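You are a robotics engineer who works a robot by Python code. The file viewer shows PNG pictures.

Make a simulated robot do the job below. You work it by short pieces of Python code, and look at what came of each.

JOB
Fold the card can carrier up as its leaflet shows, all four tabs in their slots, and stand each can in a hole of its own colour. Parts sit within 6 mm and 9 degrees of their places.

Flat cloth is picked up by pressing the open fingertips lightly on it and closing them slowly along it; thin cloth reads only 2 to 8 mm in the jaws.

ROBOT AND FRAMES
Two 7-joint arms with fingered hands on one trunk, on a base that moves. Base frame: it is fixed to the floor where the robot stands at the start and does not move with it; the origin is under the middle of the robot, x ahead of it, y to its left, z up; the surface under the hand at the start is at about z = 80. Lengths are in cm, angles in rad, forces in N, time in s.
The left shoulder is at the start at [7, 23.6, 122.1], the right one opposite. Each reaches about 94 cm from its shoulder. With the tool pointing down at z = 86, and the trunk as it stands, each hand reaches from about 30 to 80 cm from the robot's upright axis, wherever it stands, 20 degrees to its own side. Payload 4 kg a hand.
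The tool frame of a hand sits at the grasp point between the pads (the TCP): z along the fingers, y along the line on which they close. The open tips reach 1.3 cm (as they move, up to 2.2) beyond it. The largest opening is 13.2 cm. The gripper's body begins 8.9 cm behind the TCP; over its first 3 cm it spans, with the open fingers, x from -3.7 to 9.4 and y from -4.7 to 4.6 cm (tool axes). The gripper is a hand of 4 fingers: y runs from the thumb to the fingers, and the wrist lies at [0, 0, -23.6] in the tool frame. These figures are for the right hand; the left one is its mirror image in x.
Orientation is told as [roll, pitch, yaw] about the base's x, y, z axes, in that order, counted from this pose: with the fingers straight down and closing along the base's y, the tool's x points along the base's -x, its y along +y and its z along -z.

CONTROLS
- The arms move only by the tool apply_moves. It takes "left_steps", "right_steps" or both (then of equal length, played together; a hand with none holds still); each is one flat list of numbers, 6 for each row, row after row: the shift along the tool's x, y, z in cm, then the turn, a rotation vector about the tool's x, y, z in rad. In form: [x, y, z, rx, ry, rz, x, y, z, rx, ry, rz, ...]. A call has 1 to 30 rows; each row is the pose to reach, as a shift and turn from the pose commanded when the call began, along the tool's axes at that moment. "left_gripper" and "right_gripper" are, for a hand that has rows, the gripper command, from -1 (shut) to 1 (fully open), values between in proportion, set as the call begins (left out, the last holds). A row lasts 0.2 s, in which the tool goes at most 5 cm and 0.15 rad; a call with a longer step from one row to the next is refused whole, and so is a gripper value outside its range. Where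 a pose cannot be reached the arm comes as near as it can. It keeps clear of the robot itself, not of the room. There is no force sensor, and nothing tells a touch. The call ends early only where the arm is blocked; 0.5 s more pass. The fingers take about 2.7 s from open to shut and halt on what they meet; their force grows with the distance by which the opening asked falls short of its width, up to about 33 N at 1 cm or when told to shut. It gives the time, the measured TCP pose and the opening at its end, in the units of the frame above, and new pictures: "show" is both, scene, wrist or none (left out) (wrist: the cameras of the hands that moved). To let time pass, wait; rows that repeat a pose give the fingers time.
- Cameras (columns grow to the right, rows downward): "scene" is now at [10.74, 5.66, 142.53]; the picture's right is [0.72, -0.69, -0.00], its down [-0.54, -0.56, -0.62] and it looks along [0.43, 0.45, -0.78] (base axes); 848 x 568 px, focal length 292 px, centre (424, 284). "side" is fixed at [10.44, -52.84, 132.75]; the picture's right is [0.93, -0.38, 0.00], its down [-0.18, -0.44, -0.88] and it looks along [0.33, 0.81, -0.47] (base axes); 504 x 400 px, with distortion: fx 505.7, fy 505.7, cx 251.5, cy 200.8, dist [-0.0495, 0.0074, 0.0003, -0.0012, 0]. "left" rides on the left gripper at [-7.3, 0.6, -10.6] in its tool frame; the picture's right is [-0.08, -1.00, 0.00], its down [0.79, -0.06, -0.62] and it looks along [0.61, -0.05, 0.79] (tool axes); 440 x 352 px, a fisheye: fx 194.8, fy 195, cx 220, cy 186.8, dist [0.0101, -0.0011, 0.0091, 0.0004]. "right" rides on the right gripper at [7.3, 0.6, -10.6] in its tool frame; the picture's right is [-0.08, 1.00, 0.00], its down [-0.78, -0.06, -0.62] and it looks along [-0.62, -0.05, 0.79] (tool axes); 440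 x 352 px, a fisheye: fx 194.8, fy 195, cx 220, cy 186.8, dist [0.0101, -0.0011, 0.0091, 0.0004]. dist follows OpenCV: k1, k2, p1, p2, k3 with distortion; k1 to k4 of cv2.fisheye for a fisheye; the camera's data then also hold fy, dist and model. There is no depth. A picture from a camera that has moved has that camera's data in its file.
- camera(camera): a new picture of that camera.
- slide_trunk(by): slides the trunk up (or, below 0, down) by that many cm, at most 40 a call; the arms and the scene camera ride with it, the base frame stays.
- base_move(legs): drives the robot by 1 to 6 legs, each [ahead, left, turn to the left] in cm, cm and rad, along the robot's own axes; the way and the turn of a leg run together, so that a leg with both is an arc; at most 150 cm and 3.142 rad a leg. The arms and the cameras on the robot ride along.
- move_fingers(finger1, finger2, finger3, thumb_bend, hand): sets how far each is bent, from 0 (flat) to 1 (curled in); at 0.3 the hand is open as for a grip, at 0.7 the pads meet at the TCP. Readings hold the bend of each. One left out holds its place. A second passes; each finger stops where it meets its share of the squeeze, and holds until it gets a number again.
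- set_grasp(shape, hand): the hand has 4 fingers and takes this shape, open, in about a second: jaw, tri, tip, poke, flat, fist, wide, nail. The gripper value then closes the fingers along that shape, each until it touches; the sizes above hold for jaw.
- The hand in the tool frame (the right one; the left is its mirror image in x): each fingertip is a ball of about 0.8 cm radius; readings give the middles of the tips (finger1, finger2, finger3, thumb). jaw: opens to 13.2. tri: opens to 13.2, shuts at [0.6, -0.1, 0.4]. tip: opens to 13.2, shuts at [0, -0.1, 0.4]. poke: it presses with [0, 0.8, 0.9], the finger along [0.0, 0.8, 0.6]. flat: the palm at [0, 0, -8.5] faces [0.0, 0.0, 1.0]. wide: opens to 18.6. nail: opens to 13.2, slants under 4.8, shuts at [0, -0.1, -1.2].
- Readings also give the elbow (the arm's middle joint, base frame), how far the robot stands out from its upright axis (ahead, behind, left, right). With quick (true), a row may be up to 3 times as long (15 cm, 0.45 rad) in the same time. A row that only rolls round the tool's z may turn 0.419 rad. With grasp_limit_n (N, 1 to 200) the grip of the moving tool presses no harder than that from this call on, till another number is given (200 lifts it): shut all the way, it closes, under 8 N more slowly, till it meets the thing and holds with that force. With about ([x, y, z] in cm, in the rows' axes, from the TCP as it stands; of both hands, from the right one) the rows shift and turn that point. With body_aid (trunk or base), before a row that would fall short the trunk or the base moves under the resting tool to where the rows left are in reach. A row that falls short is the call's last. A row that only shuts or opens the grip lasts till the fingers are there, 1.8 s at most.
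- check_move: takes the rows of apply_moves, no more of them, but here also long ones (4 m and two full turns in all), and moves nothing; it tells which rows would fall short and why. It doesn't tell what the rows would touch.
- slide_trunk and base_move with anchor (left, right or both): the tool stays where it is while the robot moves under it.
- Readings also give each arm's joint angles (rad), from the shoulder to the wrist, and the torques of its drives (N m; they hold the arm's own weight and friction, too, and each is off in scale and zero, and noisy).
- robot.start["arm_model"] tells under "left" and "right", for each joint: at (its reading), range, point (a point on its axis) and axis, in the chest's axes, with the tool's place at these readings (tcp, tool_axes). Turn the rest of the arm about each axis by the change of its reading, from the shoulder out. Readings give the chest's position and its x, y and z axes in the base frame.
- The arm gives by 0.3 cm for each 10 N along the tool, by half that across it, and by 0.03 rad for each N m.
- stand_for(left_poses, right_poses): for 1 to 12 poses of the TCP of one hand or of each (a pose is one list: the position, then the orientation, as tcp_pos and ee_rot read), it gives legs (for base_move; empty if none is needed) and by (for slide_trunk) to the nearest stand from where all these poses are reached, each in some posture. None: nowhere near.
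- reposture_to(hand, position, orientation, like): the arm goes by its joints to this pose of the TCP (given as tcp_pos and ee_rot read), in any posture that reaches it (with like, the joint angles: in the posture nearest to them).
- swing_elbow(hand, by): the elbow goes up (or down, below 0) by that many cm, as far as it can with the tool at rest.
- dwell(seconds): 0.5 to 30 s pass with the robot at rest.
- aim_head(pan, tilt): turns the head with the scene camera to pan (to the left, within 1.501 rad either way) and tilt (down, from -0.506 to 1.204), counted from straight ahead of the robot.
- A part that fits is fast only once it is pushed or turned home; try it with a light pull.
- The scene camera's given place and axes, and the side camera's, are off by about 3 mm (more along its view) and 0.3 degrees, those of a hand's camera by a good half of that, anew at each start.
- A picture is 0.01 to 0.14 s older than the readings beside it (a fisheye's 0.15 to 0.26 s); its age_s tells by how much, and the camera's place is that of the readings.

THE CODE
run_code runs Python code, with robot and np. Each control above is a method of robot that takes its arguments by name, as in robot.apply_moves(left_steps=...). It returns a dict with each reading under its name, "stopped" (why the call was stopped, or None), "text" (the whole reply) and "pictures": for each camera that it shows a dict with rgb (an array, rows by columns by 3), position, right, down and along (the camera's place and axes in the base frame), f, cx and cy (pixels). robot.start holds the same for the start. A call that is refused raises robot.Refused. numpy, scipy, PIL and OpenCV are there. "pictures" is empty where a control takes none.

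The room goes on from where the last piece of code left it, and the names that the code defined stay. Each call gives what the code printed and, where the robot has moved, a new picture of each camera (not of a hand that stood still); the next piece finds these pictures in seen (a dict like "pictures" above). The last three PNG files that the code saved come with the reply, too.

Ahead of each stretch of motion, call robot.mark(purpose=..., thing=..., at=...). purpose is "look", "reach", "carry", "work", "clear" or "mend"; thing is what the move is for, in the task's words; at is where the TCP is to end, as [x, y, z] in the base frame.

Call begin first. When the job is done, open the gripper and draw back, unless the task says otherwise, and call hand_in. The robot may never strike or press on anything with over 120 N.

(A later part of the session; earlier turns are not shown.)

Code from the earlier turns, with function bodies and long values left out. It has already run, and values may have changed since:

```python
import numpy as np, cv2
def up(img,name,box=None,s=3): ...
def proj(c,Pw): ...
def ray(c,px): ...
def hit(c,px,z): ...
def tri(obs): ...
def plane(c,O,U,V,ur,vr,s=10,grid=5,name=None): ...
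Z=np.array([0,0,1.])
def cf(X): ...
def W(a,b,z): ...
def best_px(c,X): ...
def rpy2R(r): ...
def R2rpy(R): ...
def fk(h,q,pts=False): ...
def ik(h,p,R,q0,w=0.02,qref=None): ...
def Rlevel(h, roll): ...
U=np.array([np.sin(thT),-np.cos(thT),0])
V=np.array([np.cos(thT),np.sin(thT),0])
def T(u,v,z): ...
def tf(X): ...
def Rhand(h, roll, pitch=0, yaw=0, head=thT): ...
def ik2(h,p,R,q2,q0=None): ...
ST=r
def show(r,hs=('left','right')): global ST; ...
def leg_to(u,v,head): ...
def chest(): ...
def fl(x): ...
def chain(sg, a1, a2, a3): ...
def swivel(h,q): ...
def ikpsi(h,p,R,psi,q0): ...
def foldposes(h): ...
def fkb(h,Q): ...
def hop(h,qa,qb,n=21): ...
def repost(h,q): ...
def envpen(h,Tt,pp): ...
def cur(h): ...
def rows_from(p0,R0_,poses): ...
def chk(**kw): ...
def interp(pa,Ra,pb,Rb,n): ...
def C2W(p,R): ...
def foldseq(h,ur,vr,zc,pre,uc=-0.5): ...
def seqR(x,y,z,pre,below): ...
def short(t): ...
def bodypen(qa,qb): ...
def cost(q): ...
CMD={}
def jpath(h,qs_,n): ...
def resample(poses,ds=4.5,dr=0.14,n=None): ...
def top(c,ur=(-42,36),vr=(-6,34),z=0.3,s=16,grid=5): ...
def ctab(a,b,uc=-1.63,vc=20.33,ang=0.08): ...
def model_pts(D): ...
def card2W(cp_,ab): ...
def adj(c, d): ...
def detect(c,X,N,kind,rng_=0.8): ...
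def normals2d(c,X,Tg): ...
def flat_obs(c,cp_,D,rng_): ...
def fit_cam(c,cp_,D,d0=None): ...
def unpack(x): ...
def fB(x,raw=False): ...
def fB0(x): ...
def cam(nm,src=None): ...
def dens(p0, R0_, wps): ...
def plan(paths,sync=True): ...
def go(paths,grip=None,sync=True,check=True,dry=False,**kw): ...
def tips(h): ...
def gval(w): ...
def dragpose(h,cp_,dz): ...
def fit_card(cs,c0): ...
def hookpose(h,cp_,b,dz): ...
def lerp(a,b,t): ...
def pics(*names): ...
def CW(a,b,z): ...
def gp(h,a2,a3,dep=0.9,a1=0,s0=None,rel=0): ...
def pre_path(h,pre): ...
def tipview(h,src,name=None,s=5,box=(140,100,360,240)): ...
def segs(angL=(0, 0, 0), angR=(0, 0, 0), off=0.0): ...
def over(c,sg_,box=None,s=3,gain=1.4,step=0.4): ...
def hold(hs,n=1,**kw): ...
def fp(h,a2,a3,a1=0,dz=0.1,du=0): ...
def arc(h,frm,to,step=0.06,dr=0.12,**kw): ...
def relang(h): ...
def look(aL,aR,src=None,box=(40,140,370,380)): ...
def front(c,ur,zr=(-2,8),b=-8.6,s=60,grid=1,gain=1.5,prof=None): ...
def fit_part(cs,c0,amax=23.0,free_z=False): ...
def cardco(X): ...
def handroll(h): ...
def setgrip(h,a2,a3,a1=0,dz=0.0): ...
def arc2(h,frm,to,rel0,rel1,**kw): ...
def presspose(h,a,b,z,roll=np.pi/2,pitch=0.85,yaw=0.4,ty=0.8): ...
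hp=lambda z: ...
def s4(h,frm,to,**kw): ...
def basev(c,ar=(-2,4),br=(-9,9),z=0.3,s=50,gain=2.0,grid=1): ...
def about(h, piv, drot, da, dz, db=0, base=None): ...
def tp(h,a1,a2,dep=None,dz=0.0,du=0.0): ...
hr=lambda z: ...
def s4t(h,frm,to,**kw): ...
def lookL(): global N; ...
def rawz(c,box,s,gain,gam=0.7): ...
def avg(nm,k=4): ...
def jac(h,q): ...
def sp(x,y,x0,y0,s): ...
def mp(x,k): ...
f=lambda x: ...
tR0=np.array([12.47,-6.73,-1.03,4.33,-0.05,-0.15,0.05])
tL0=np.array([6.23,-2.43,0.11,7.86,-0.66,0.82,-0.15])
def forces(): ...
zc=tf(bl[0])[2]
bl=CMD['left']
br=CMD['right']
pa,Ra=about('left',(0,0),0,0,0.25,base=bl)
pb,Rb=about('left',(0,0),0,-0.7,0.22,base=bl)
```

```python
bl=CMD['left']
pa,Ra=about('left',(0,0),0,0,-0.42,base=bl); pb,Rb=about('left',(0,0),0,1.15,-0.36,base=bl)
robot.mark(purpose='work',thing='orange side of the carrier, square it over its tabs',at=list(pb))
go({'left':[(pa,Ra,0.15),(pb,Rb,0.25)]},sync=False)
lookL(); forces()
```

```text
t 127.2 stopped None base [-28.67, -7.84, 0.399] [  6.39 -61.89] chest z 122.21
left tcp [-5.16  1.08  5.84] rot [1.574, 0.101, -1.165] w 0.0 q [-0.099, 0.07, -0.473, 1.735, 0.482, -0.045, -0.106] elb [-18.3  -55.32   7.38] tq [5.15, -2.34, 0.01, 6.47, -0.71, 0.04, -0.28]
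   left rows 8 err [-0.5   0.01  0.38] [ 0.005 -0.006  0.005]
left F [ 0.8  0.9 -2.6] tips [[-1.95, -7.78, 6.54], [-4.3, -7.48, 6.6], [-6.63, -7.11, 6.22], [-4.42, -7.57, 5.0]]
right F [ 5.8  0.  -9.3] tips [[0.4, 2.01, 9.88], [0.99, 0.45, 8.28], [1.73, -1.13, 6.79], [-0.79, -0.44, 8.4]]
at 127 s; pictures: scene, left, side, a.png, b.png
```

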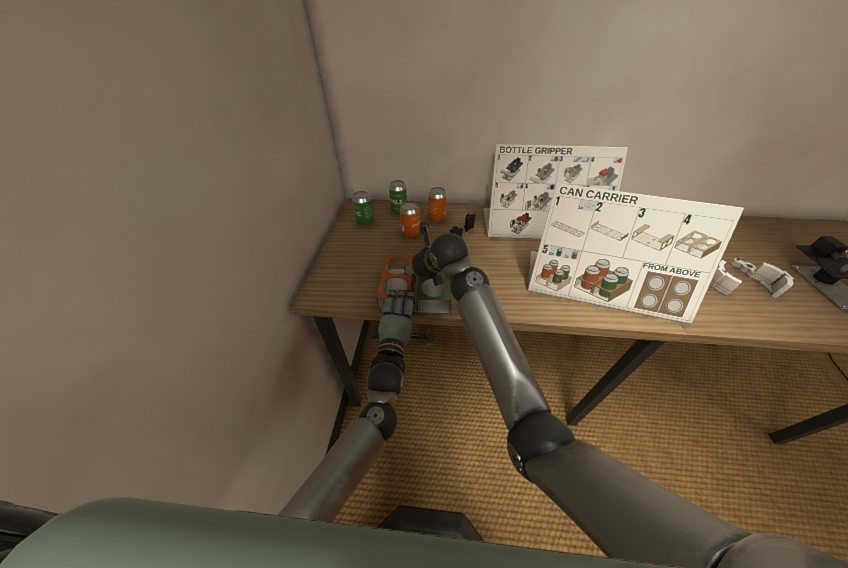

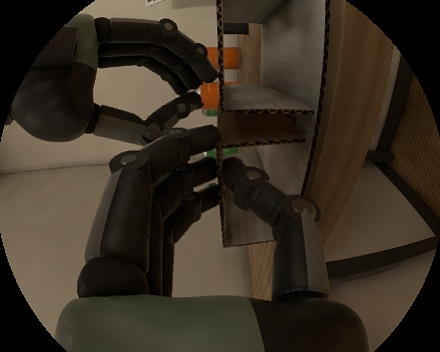

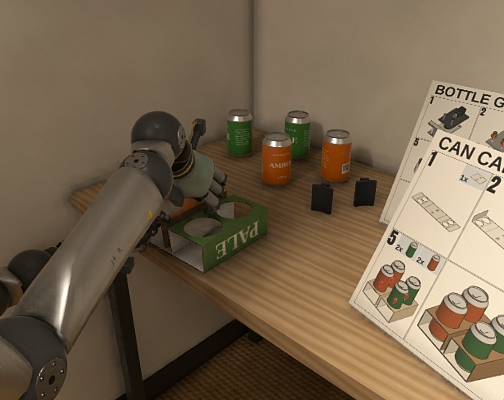

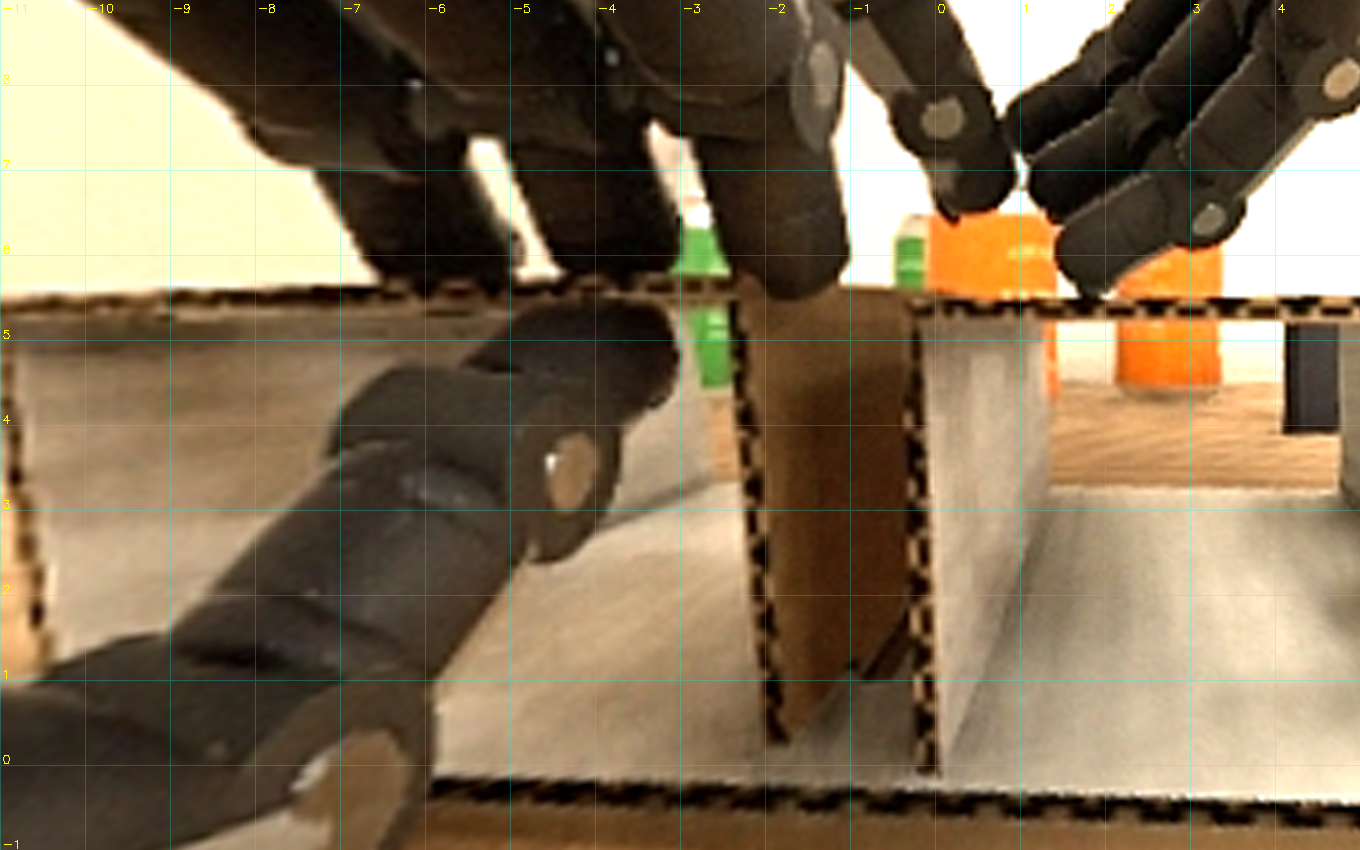

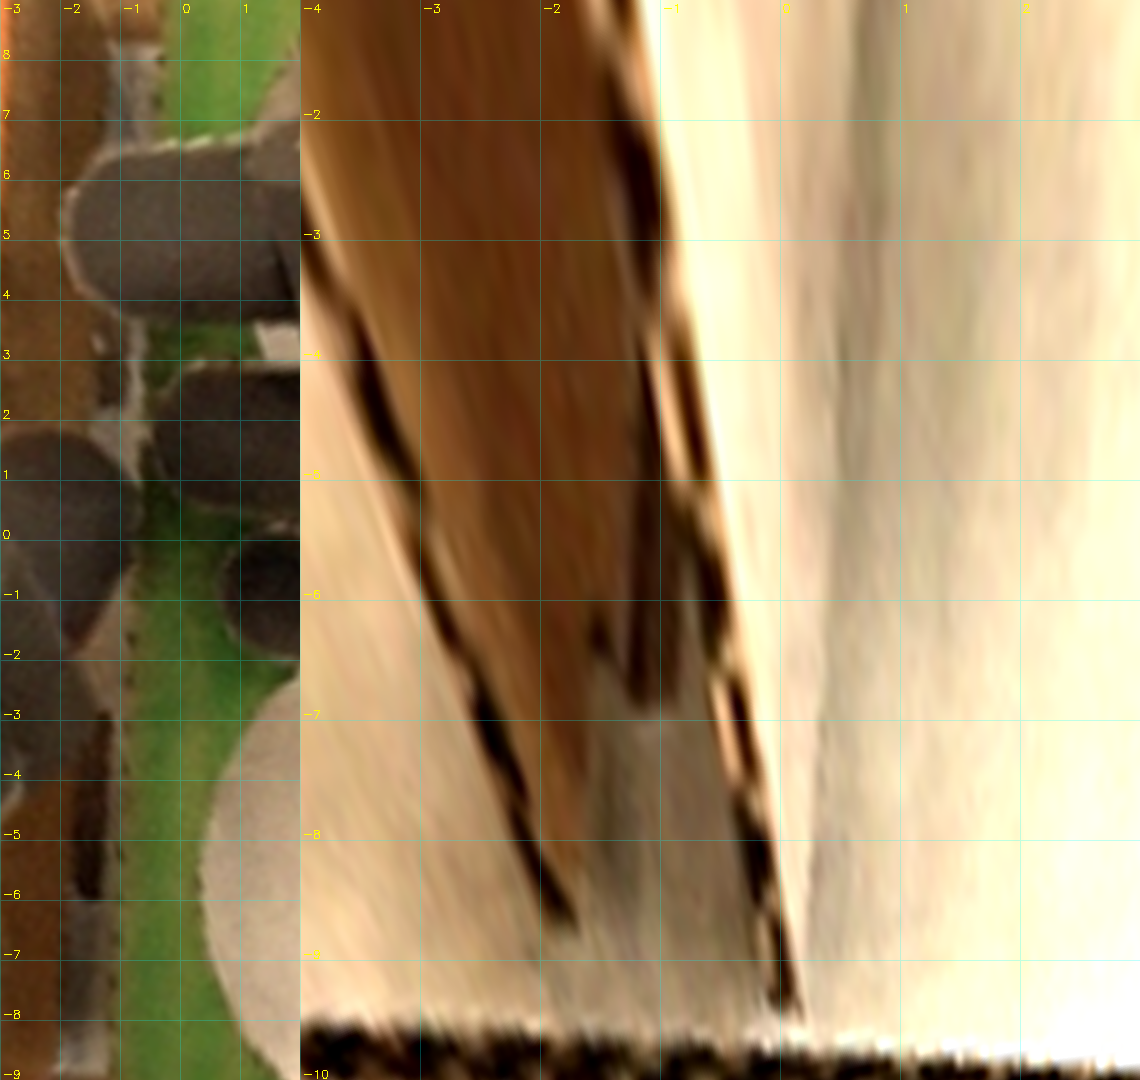

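```python
bl=CMD['left']
pb,Rb=about('left',(0,0),0,0.85,0.05,base=bl)
robot.mark(purpose='work',thing='orange side of the carrier, square it over its tabs',at=list(pb))
go({'left':[(pb,Rb,0.22)]},sync=False)
lookL(); forces()
```

```text
t 128.4 stopped None base [-28.67, -7.85, 0.399] [  6.4  -61.89] chest z 122.21
left tcp [-4.34  0.98  5.78] rot [1.572, 0.1, -1.163] w 0.0 q [-0.093, 0.052, -0.483, 1.724, 0.492, -0.042, -0.12] elb [-17.56 -55.11   7.03] tq [5.84, -2.65, -0.32, 6.7, -0.89, 0.36, -0.25]
   left rows 4 err [-0.52 -0.19  0.27] [ 0.003 -0.007  0.007]
left F [ 1.9  1.5 -2.1] tips [[-1.15, -7.97, 6.48], [-3.51, -7.67, 6.54], [-5.83, -7.3, 6.15], [-3.62, -7.77, 4.94]]
right F [ 6.7  0.4 -8.8] tips [[0.35, 2.01, 9.85], [0.92, 0.44, 8.25], [1.71, -1.08, 6.78], [-0.85, -0.43, 8.37]]
at 128 s; pictures: scene, left, side, a.png, b.png
```

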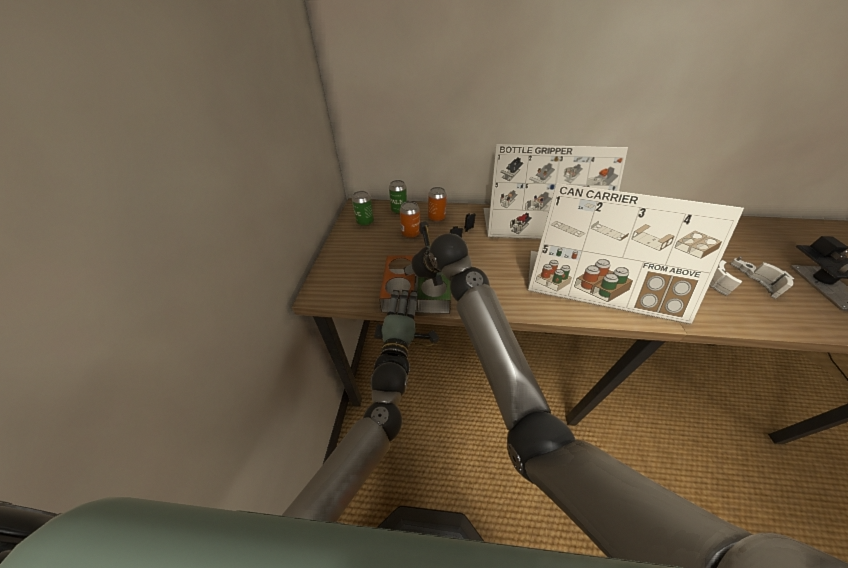

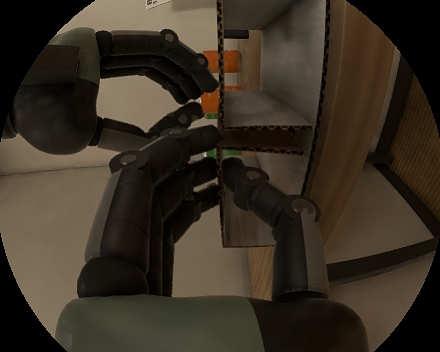

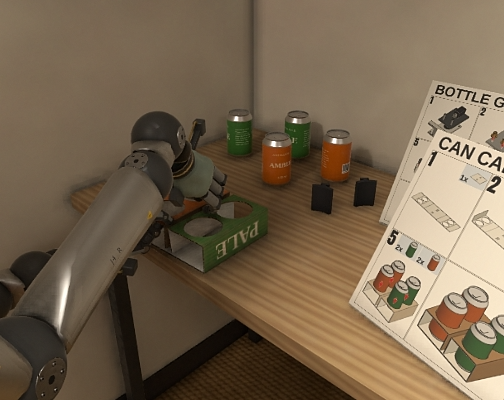

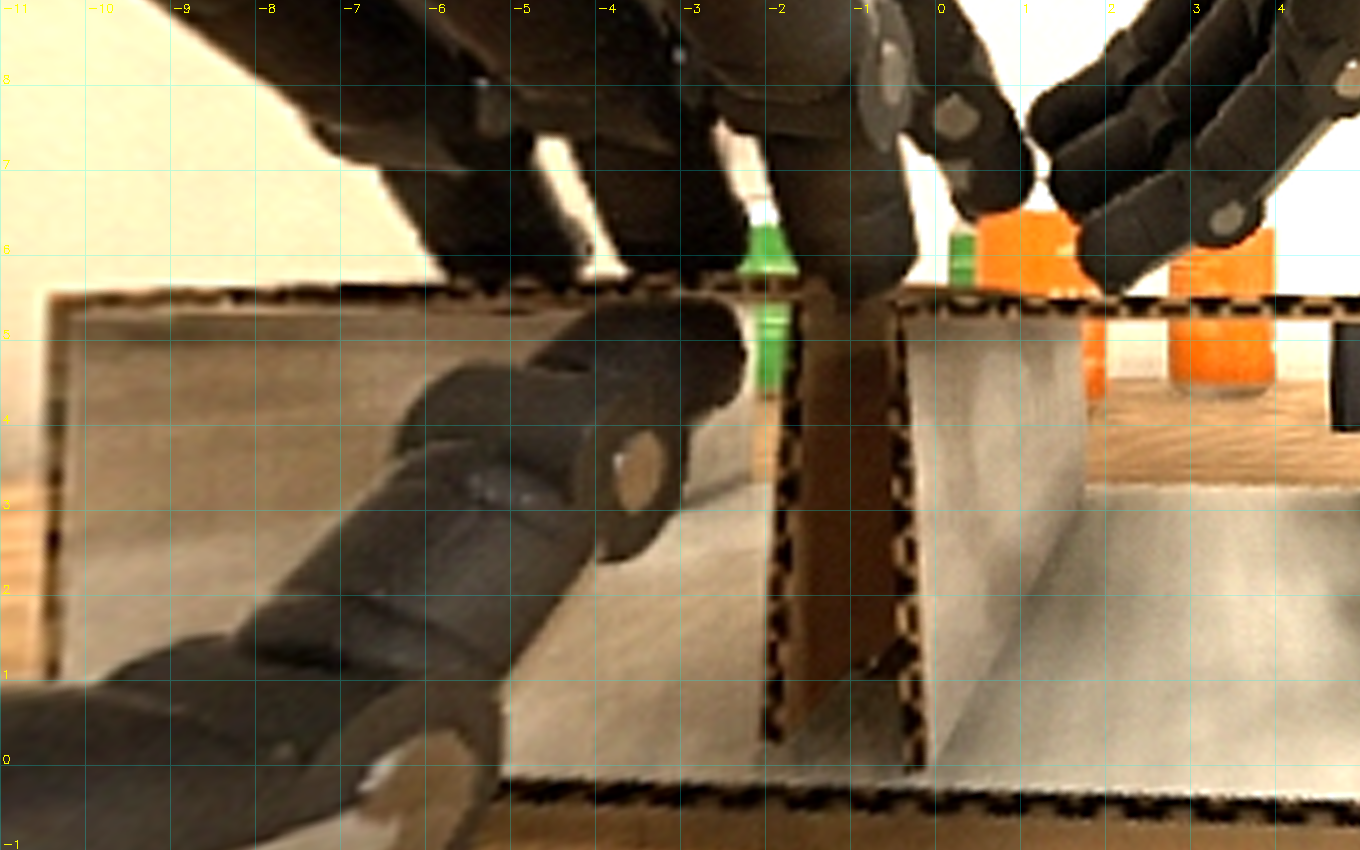

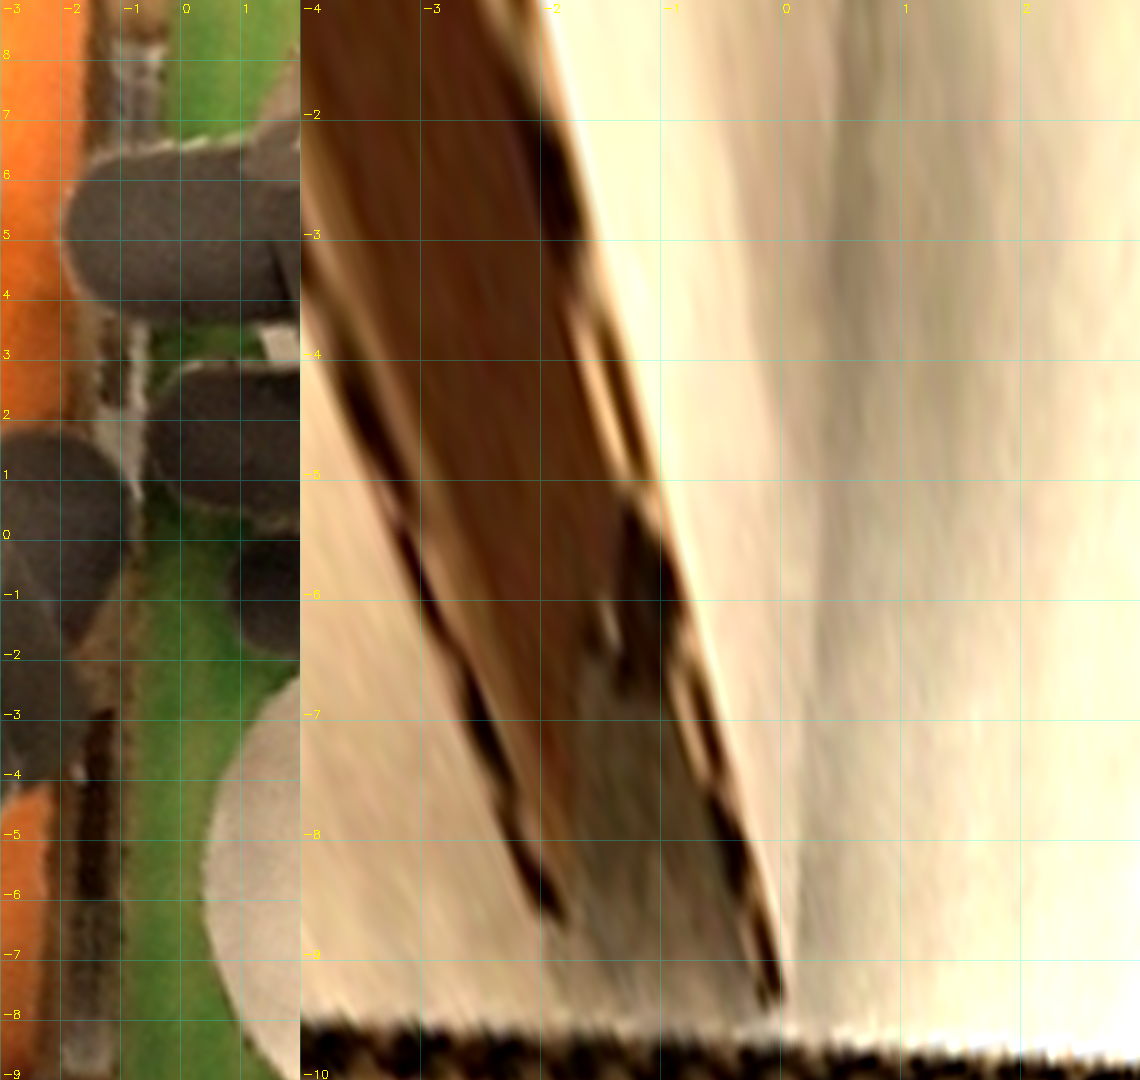

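```python
bl=CMD['left']
pb,Rb=about('left',(0,0),0,0.2,0.1,base=bl)
robot.mark(purpose='work',thing='orange tabs into their slots',at=list(pb))
go({'left':[(pb,Rb,0.1)]},sync=False)
lookL(); forces()
```

```text
t 129.2 stopped None base [-28.67, -7.85, 0.399] [  6.4  -61.89] chest z 122.21
left tcp [-3.96  1.14  5.8 ] rot [1.568, 0.101, -1.165] w 0.0 q [-0.089, 0.047, -0.487, 1.721, 0.494, -0.045, -0.126] elb [-17.3  -55.23   7.29] tq [7.59, -3.41, -0.2, 8.68, -0.88, 1.19, -0.26]
   left rows 3 err [-0.34 -0.05  0.19] [-0.001 -0.006  0.005]
left F [1.7 1.  1.5] tips [[-0.75, -7.85, 6.5], [-3.1, -7.54, 6.56], [-5.43, -7.18, 6.17], [-3.22, -7.66, 4.96]]
right F [  6.4   1.1 -10.5] tips [[0.41, 2.01, 9.93], [1.0, 0.45, 8.33], [1.81, -1.06, 6.71], [-0.78, -0.44, 8.45]]
at 129 s; pictures: scene, side, a.png, b.png
```

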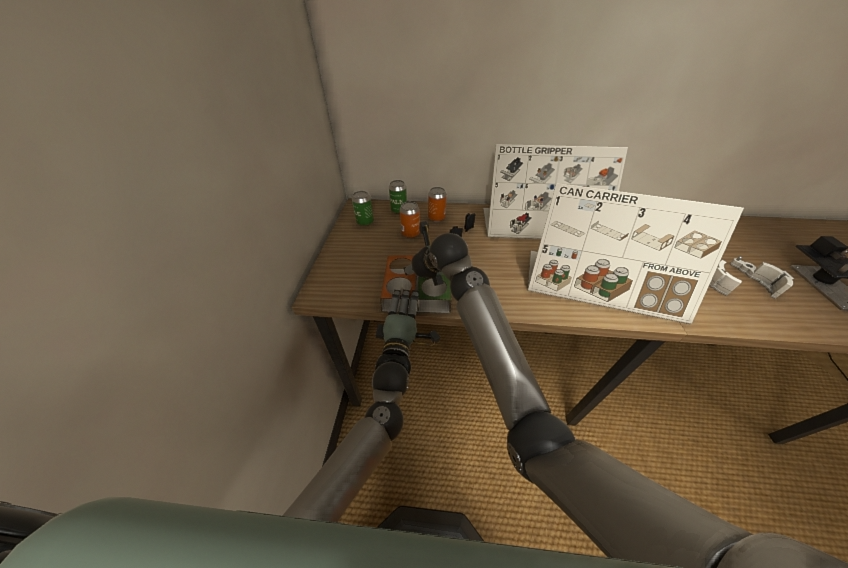

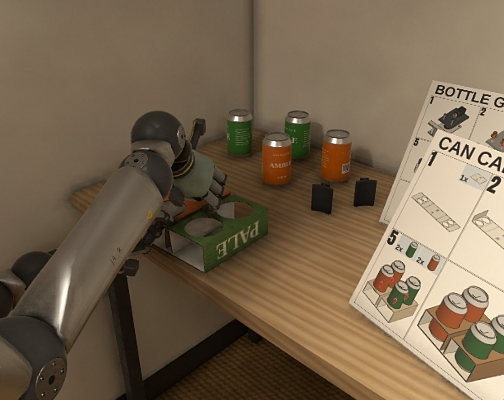

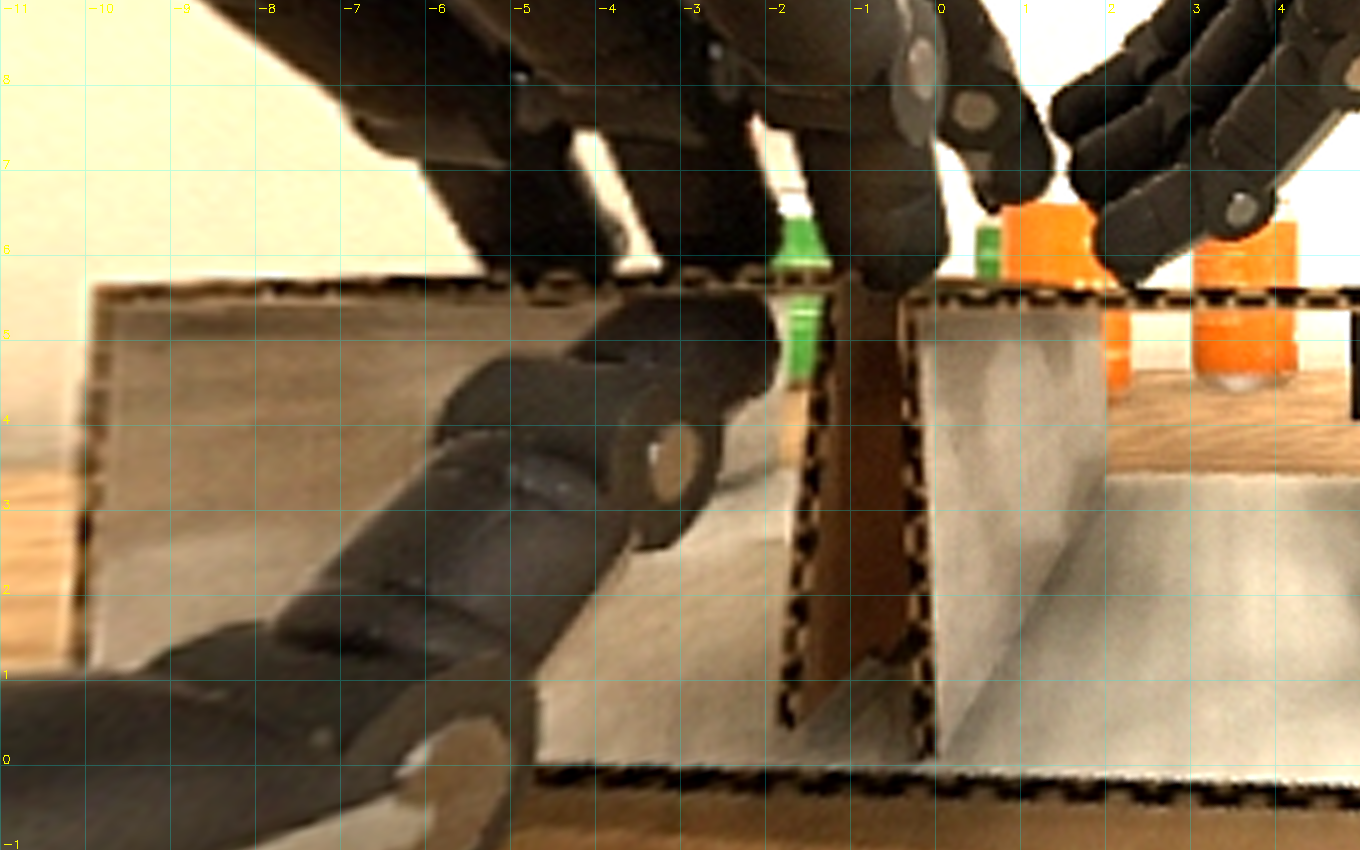

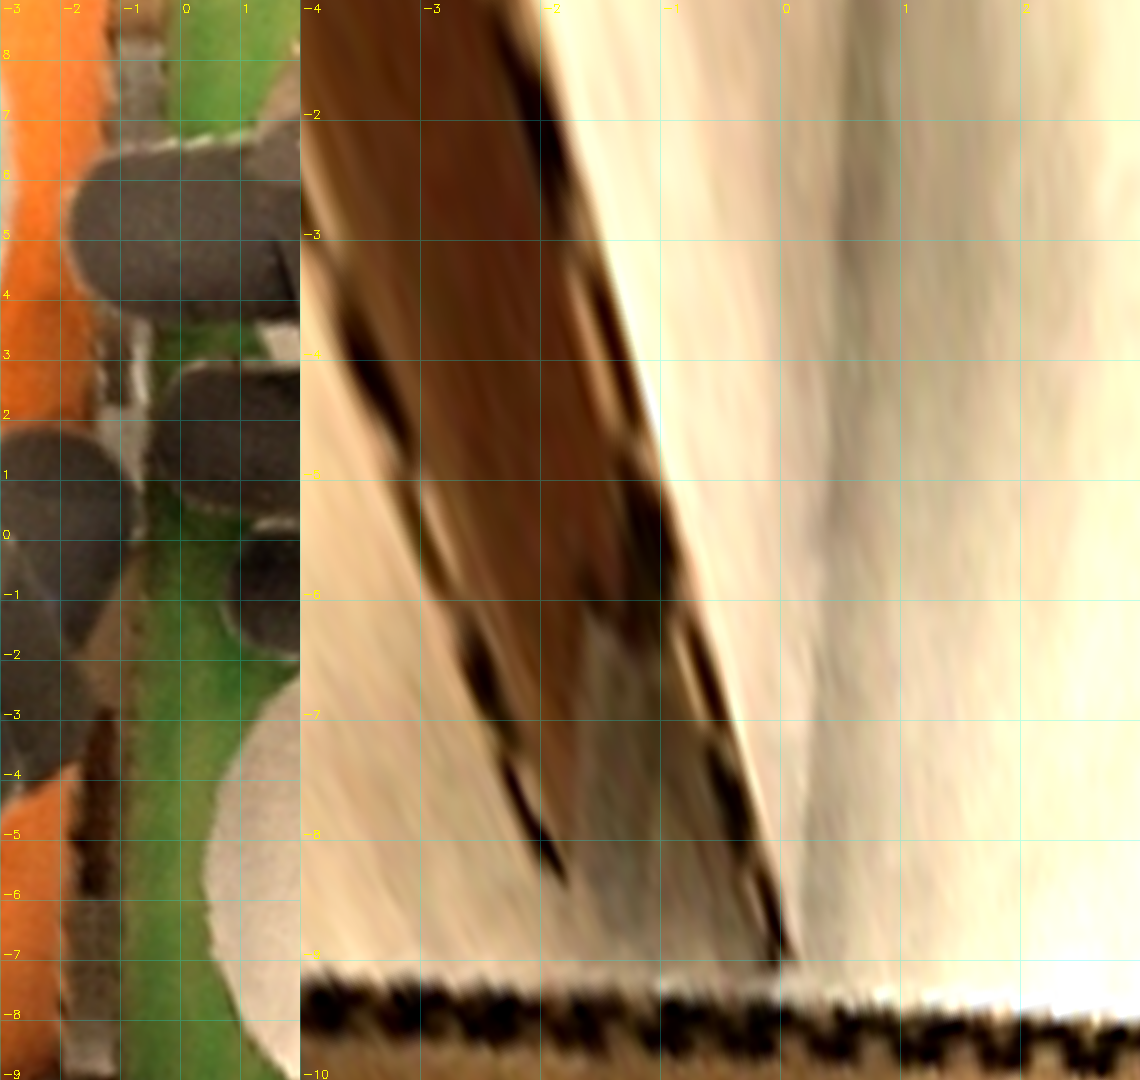

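```python
bl=CMD['left']
pb,Rb=about('left',(0,0),0,0.0,0.08,base=bl)
go({'left':[(pb,Rb,0.05)]},sync=False)
lookL(); forces()
```

```text
t 129.9 stopped None base [-28.67, -7.85, 0.399] [  6.4  -61.89] chest z 122.19
left tcp [-3.95  1.12  5.8 ] rot [1.569, 0.103, -1.166] w 0.0 q [-0.091, 0.047, -0.487, 1.724, 0.496, -0.045, -0.127] elb [-17.25 -55.1    7.19] tq [6.57, -3.1, -0.48, 9.35, -0.95, 1.32, -0.25]
   left rows 2 err [-0.33 -0.07  0.11] [-0.    -0.004  0.004]
left F [-0.6 -2.9  2.6] tips [[-0.74, -7.88, 6.5], [-3.1, -7.57, 6.56], [-5.42, -7.21, 6.18], [-3.21, -7.68, 4.96]]
right F [ 6.2 -1.4 -9.7] tips [[0.42, 2.01, 9.93], [1.01, 0.45, 8.33], [1.82, -1.05, 6.71], [-0.77, -0.44, 8.45]]
at 130 s; pictures: scene, side, a.png, b.png
```

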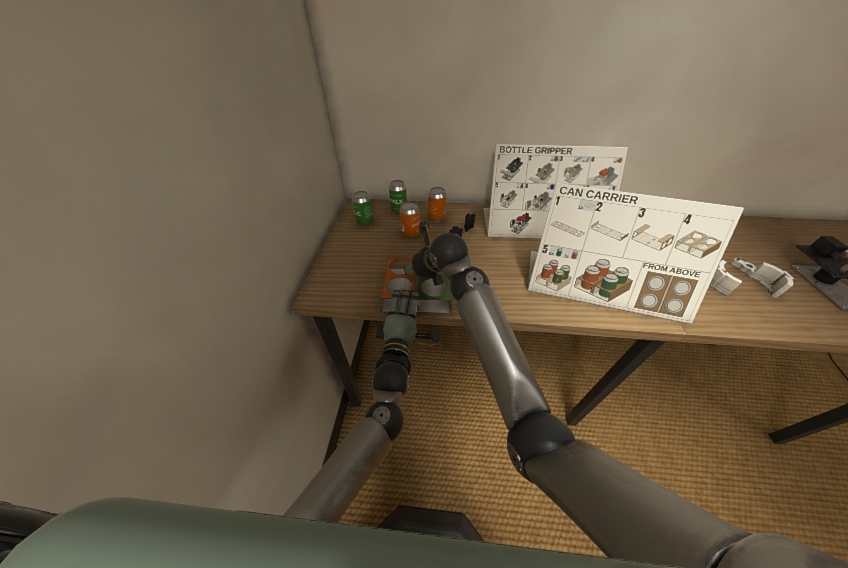

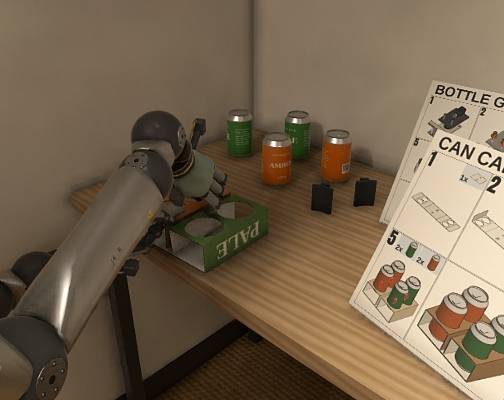

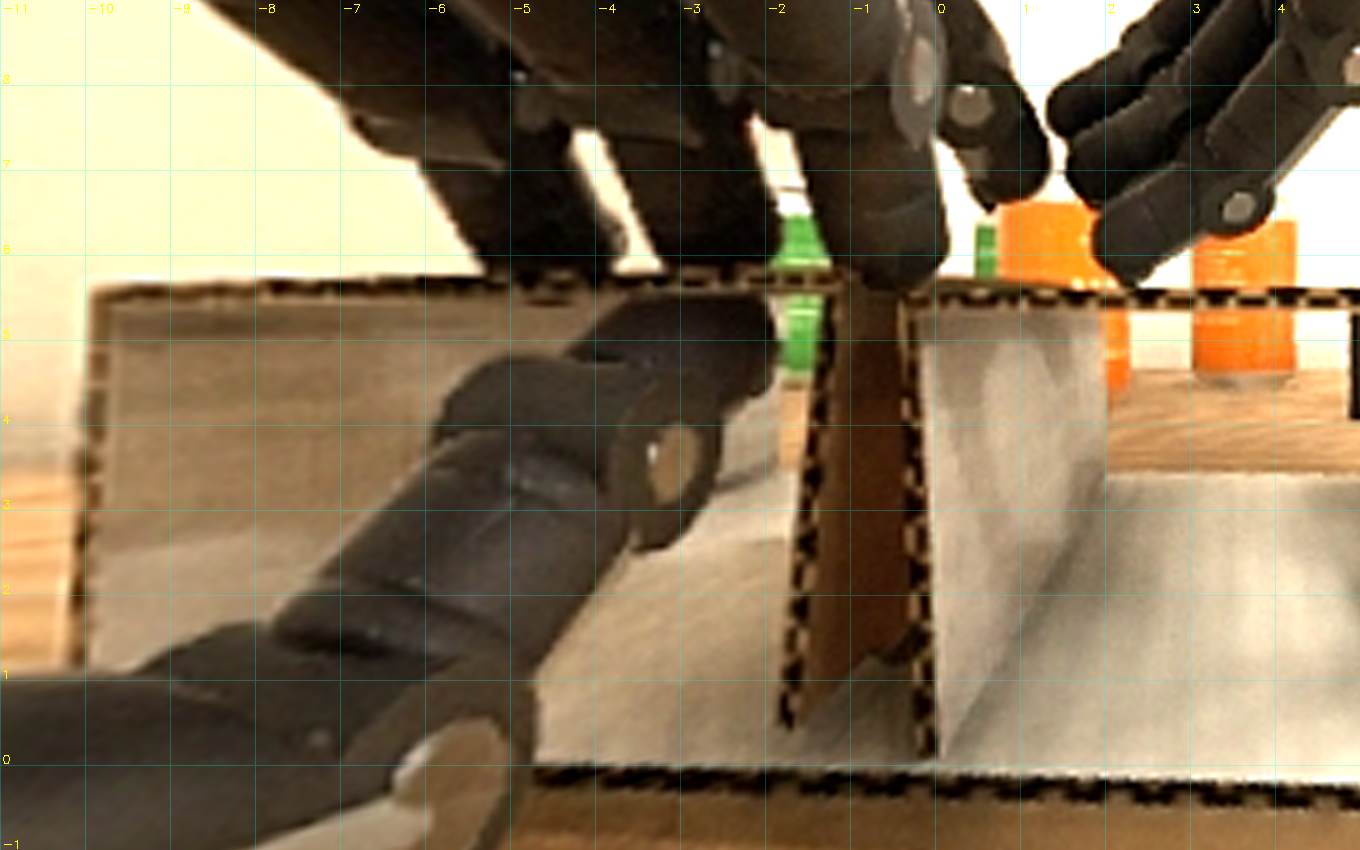

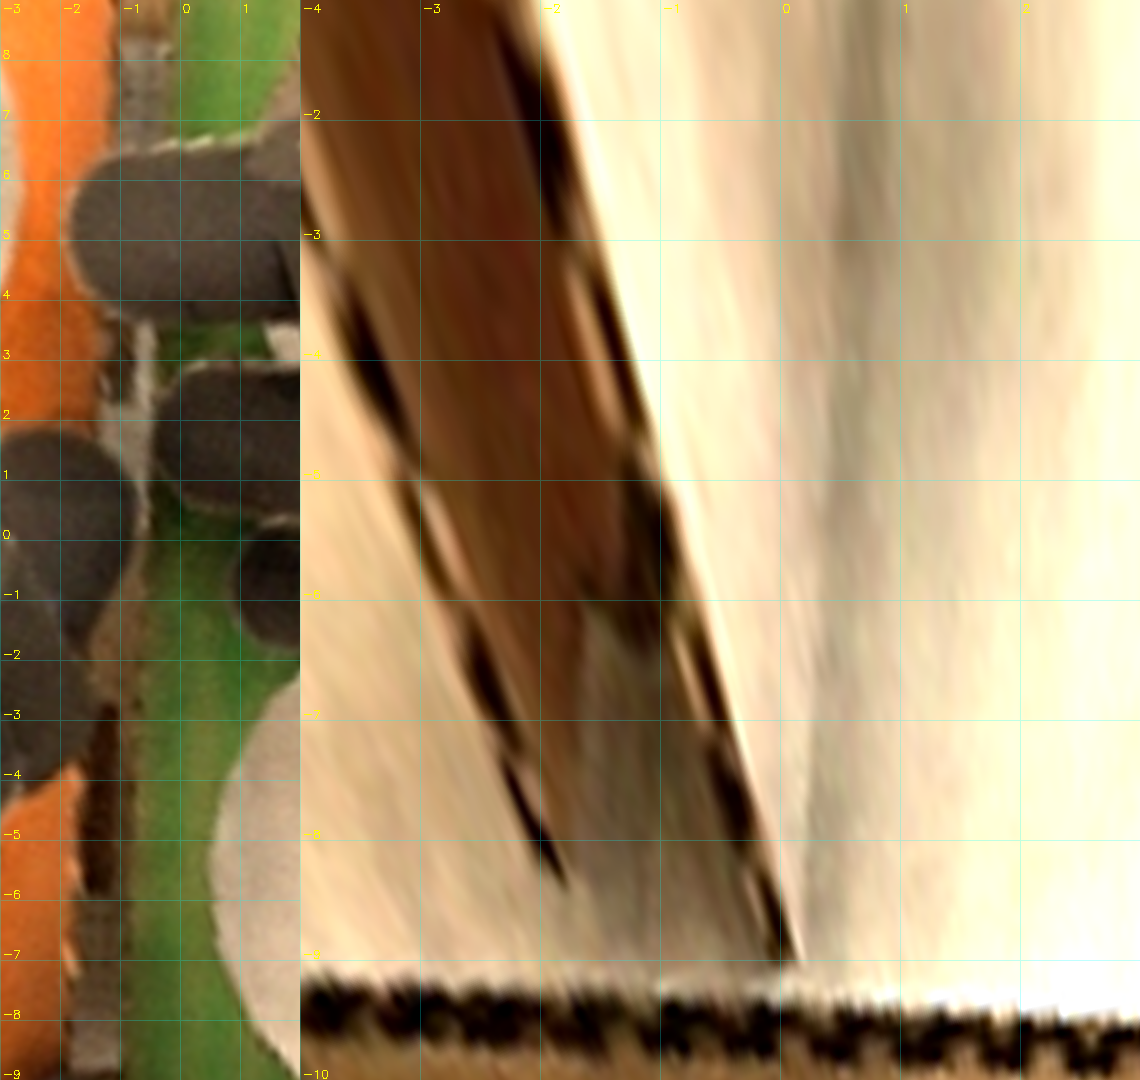

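```python
bl=CMD['left']
pb,Rb=about('left',(0,0),0,-0.03,0.1,base=bl)
go({'left':[(pb,Rb,0.06)]},sync=False)
lookL(); forces()
```

```text
t 130.6 stopped None base [-28.67, -7.85, 0.399] [  6.4  -61.89] chest z 122.19
left tcp [-3.93  1.13  5.81] rot [1.568, 0.103, -1.166] w 0.0 q [-0.091, 0.047, -0.487, 1.726, 0.496, -0.049, -0.129] elb [-17.25 -55.1    7.19] tq [8.23, -3.57, -0.19, 9.93, -0.98, 1.71, -0.2]
   left rows 2 err [-0.28 -0.05  0.02] [-0.001 -0.004  0.004]
left F [ 0.9 -0.4  3.7] tips [[-0.78, -7.87, 6.38], [-3.08, -7.56, 6.57], [-5.4, -7.19, 6.19], [-3.2, -7.67, 4.97]]
right F [  5.9   0.2 -10.1] tips [[0.42, 2.02, 9.91], [1.01, 0.46, 8.31], [1.82, -1.04, 6.7], [-0.76, -0.42, 8.43]]
at 131 s; pictures: scene, side, a.png, b.png
```

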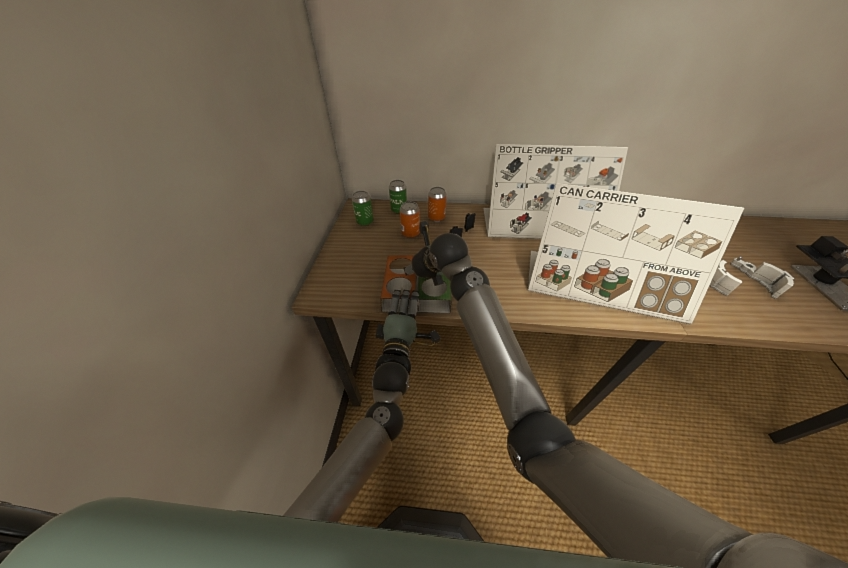

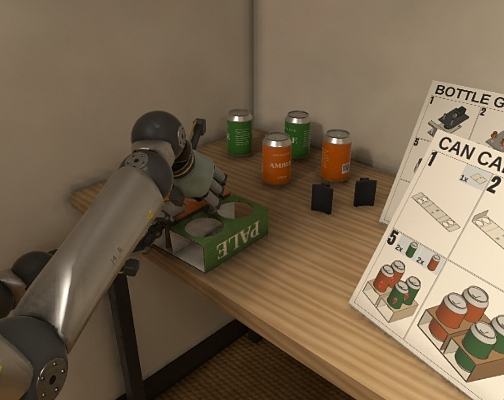

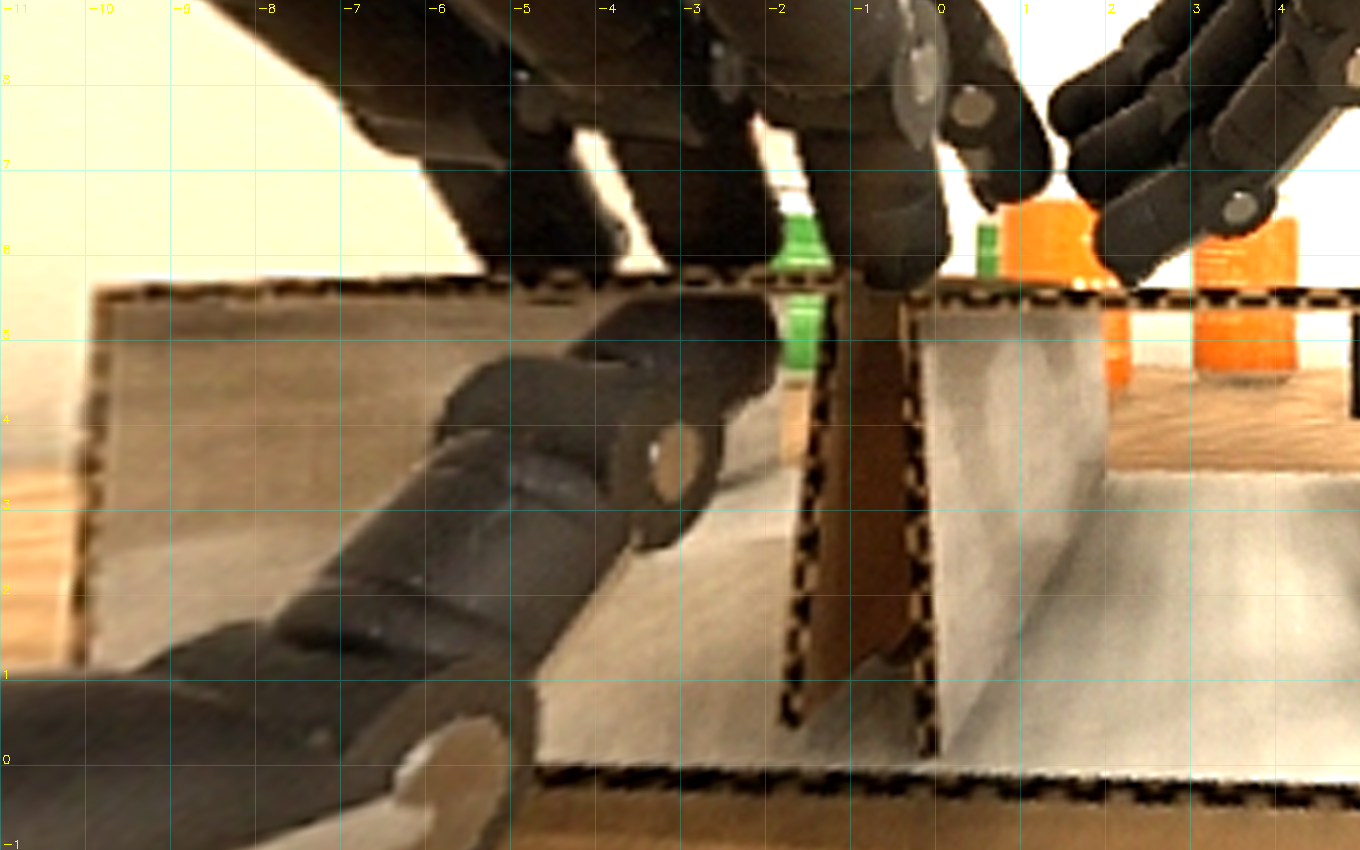

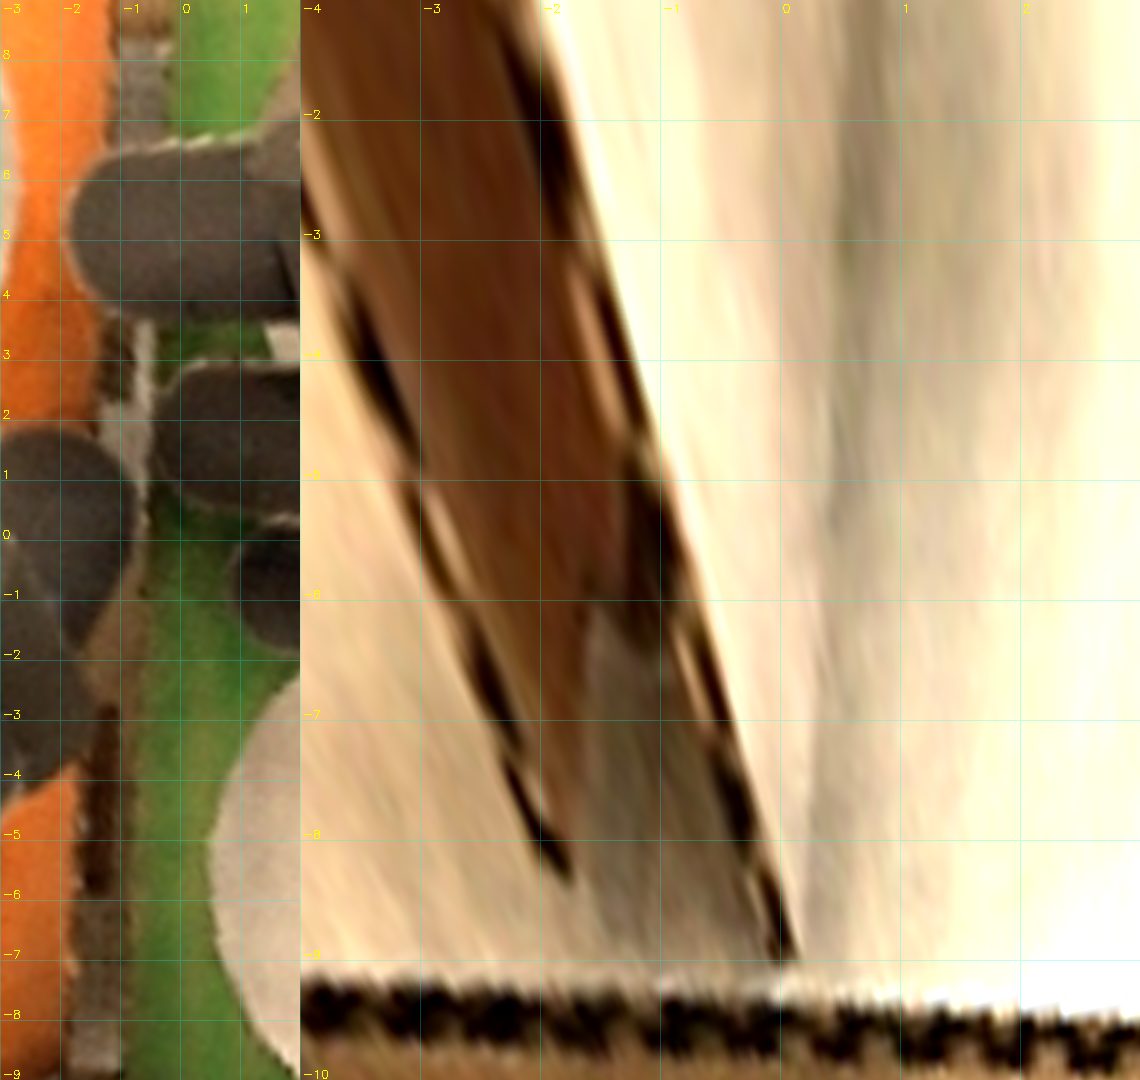

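```python
bl=CMD['left']
pb,Rb=about('left',(0,0),0,-0.03,0.09,base=bl)
go({'left':[(pb,Rb,0.05)]},sync=False)
lookL(); forces()
```

```text
t 131.0 stopped None base [-28.67, -7.85, 0.399] [  6.4  -61.89] chest z 122.19
left tcp [-3.93  1.12  5.82] rot [1.566, 0.105, -1.166] w 0.0 q [-0.091, 0.049, -0.487, 1.726, 0.494, -0.049, -0.127] elb [-17.25 -55.1    7.19] tq [8.11, -3.1, -0.26, 10.3, -1.05, 1.89, -0.19]
   left rows 2 err [-0.25 -0.06 -0.06] [-0.003 -0.002  0.004]
left F [-0.1 -1.6  4.4] tips [[-0.78, -7.88, 6.38], [-3.08, -7.56, 6.58], [-5.41, -7.2, 6.2], [-3.2, -7.68, 4.98]]
right F [  5.5   2.5 -11.3] tips [[0.42, 2.03, 9.91], [1.01, 0.47, 8.31], [1.82, -1.03, 6.69], [-0.76, -0.41, 8.43]]
at 131 s; pictures: scene, side, a.png, b.png
```

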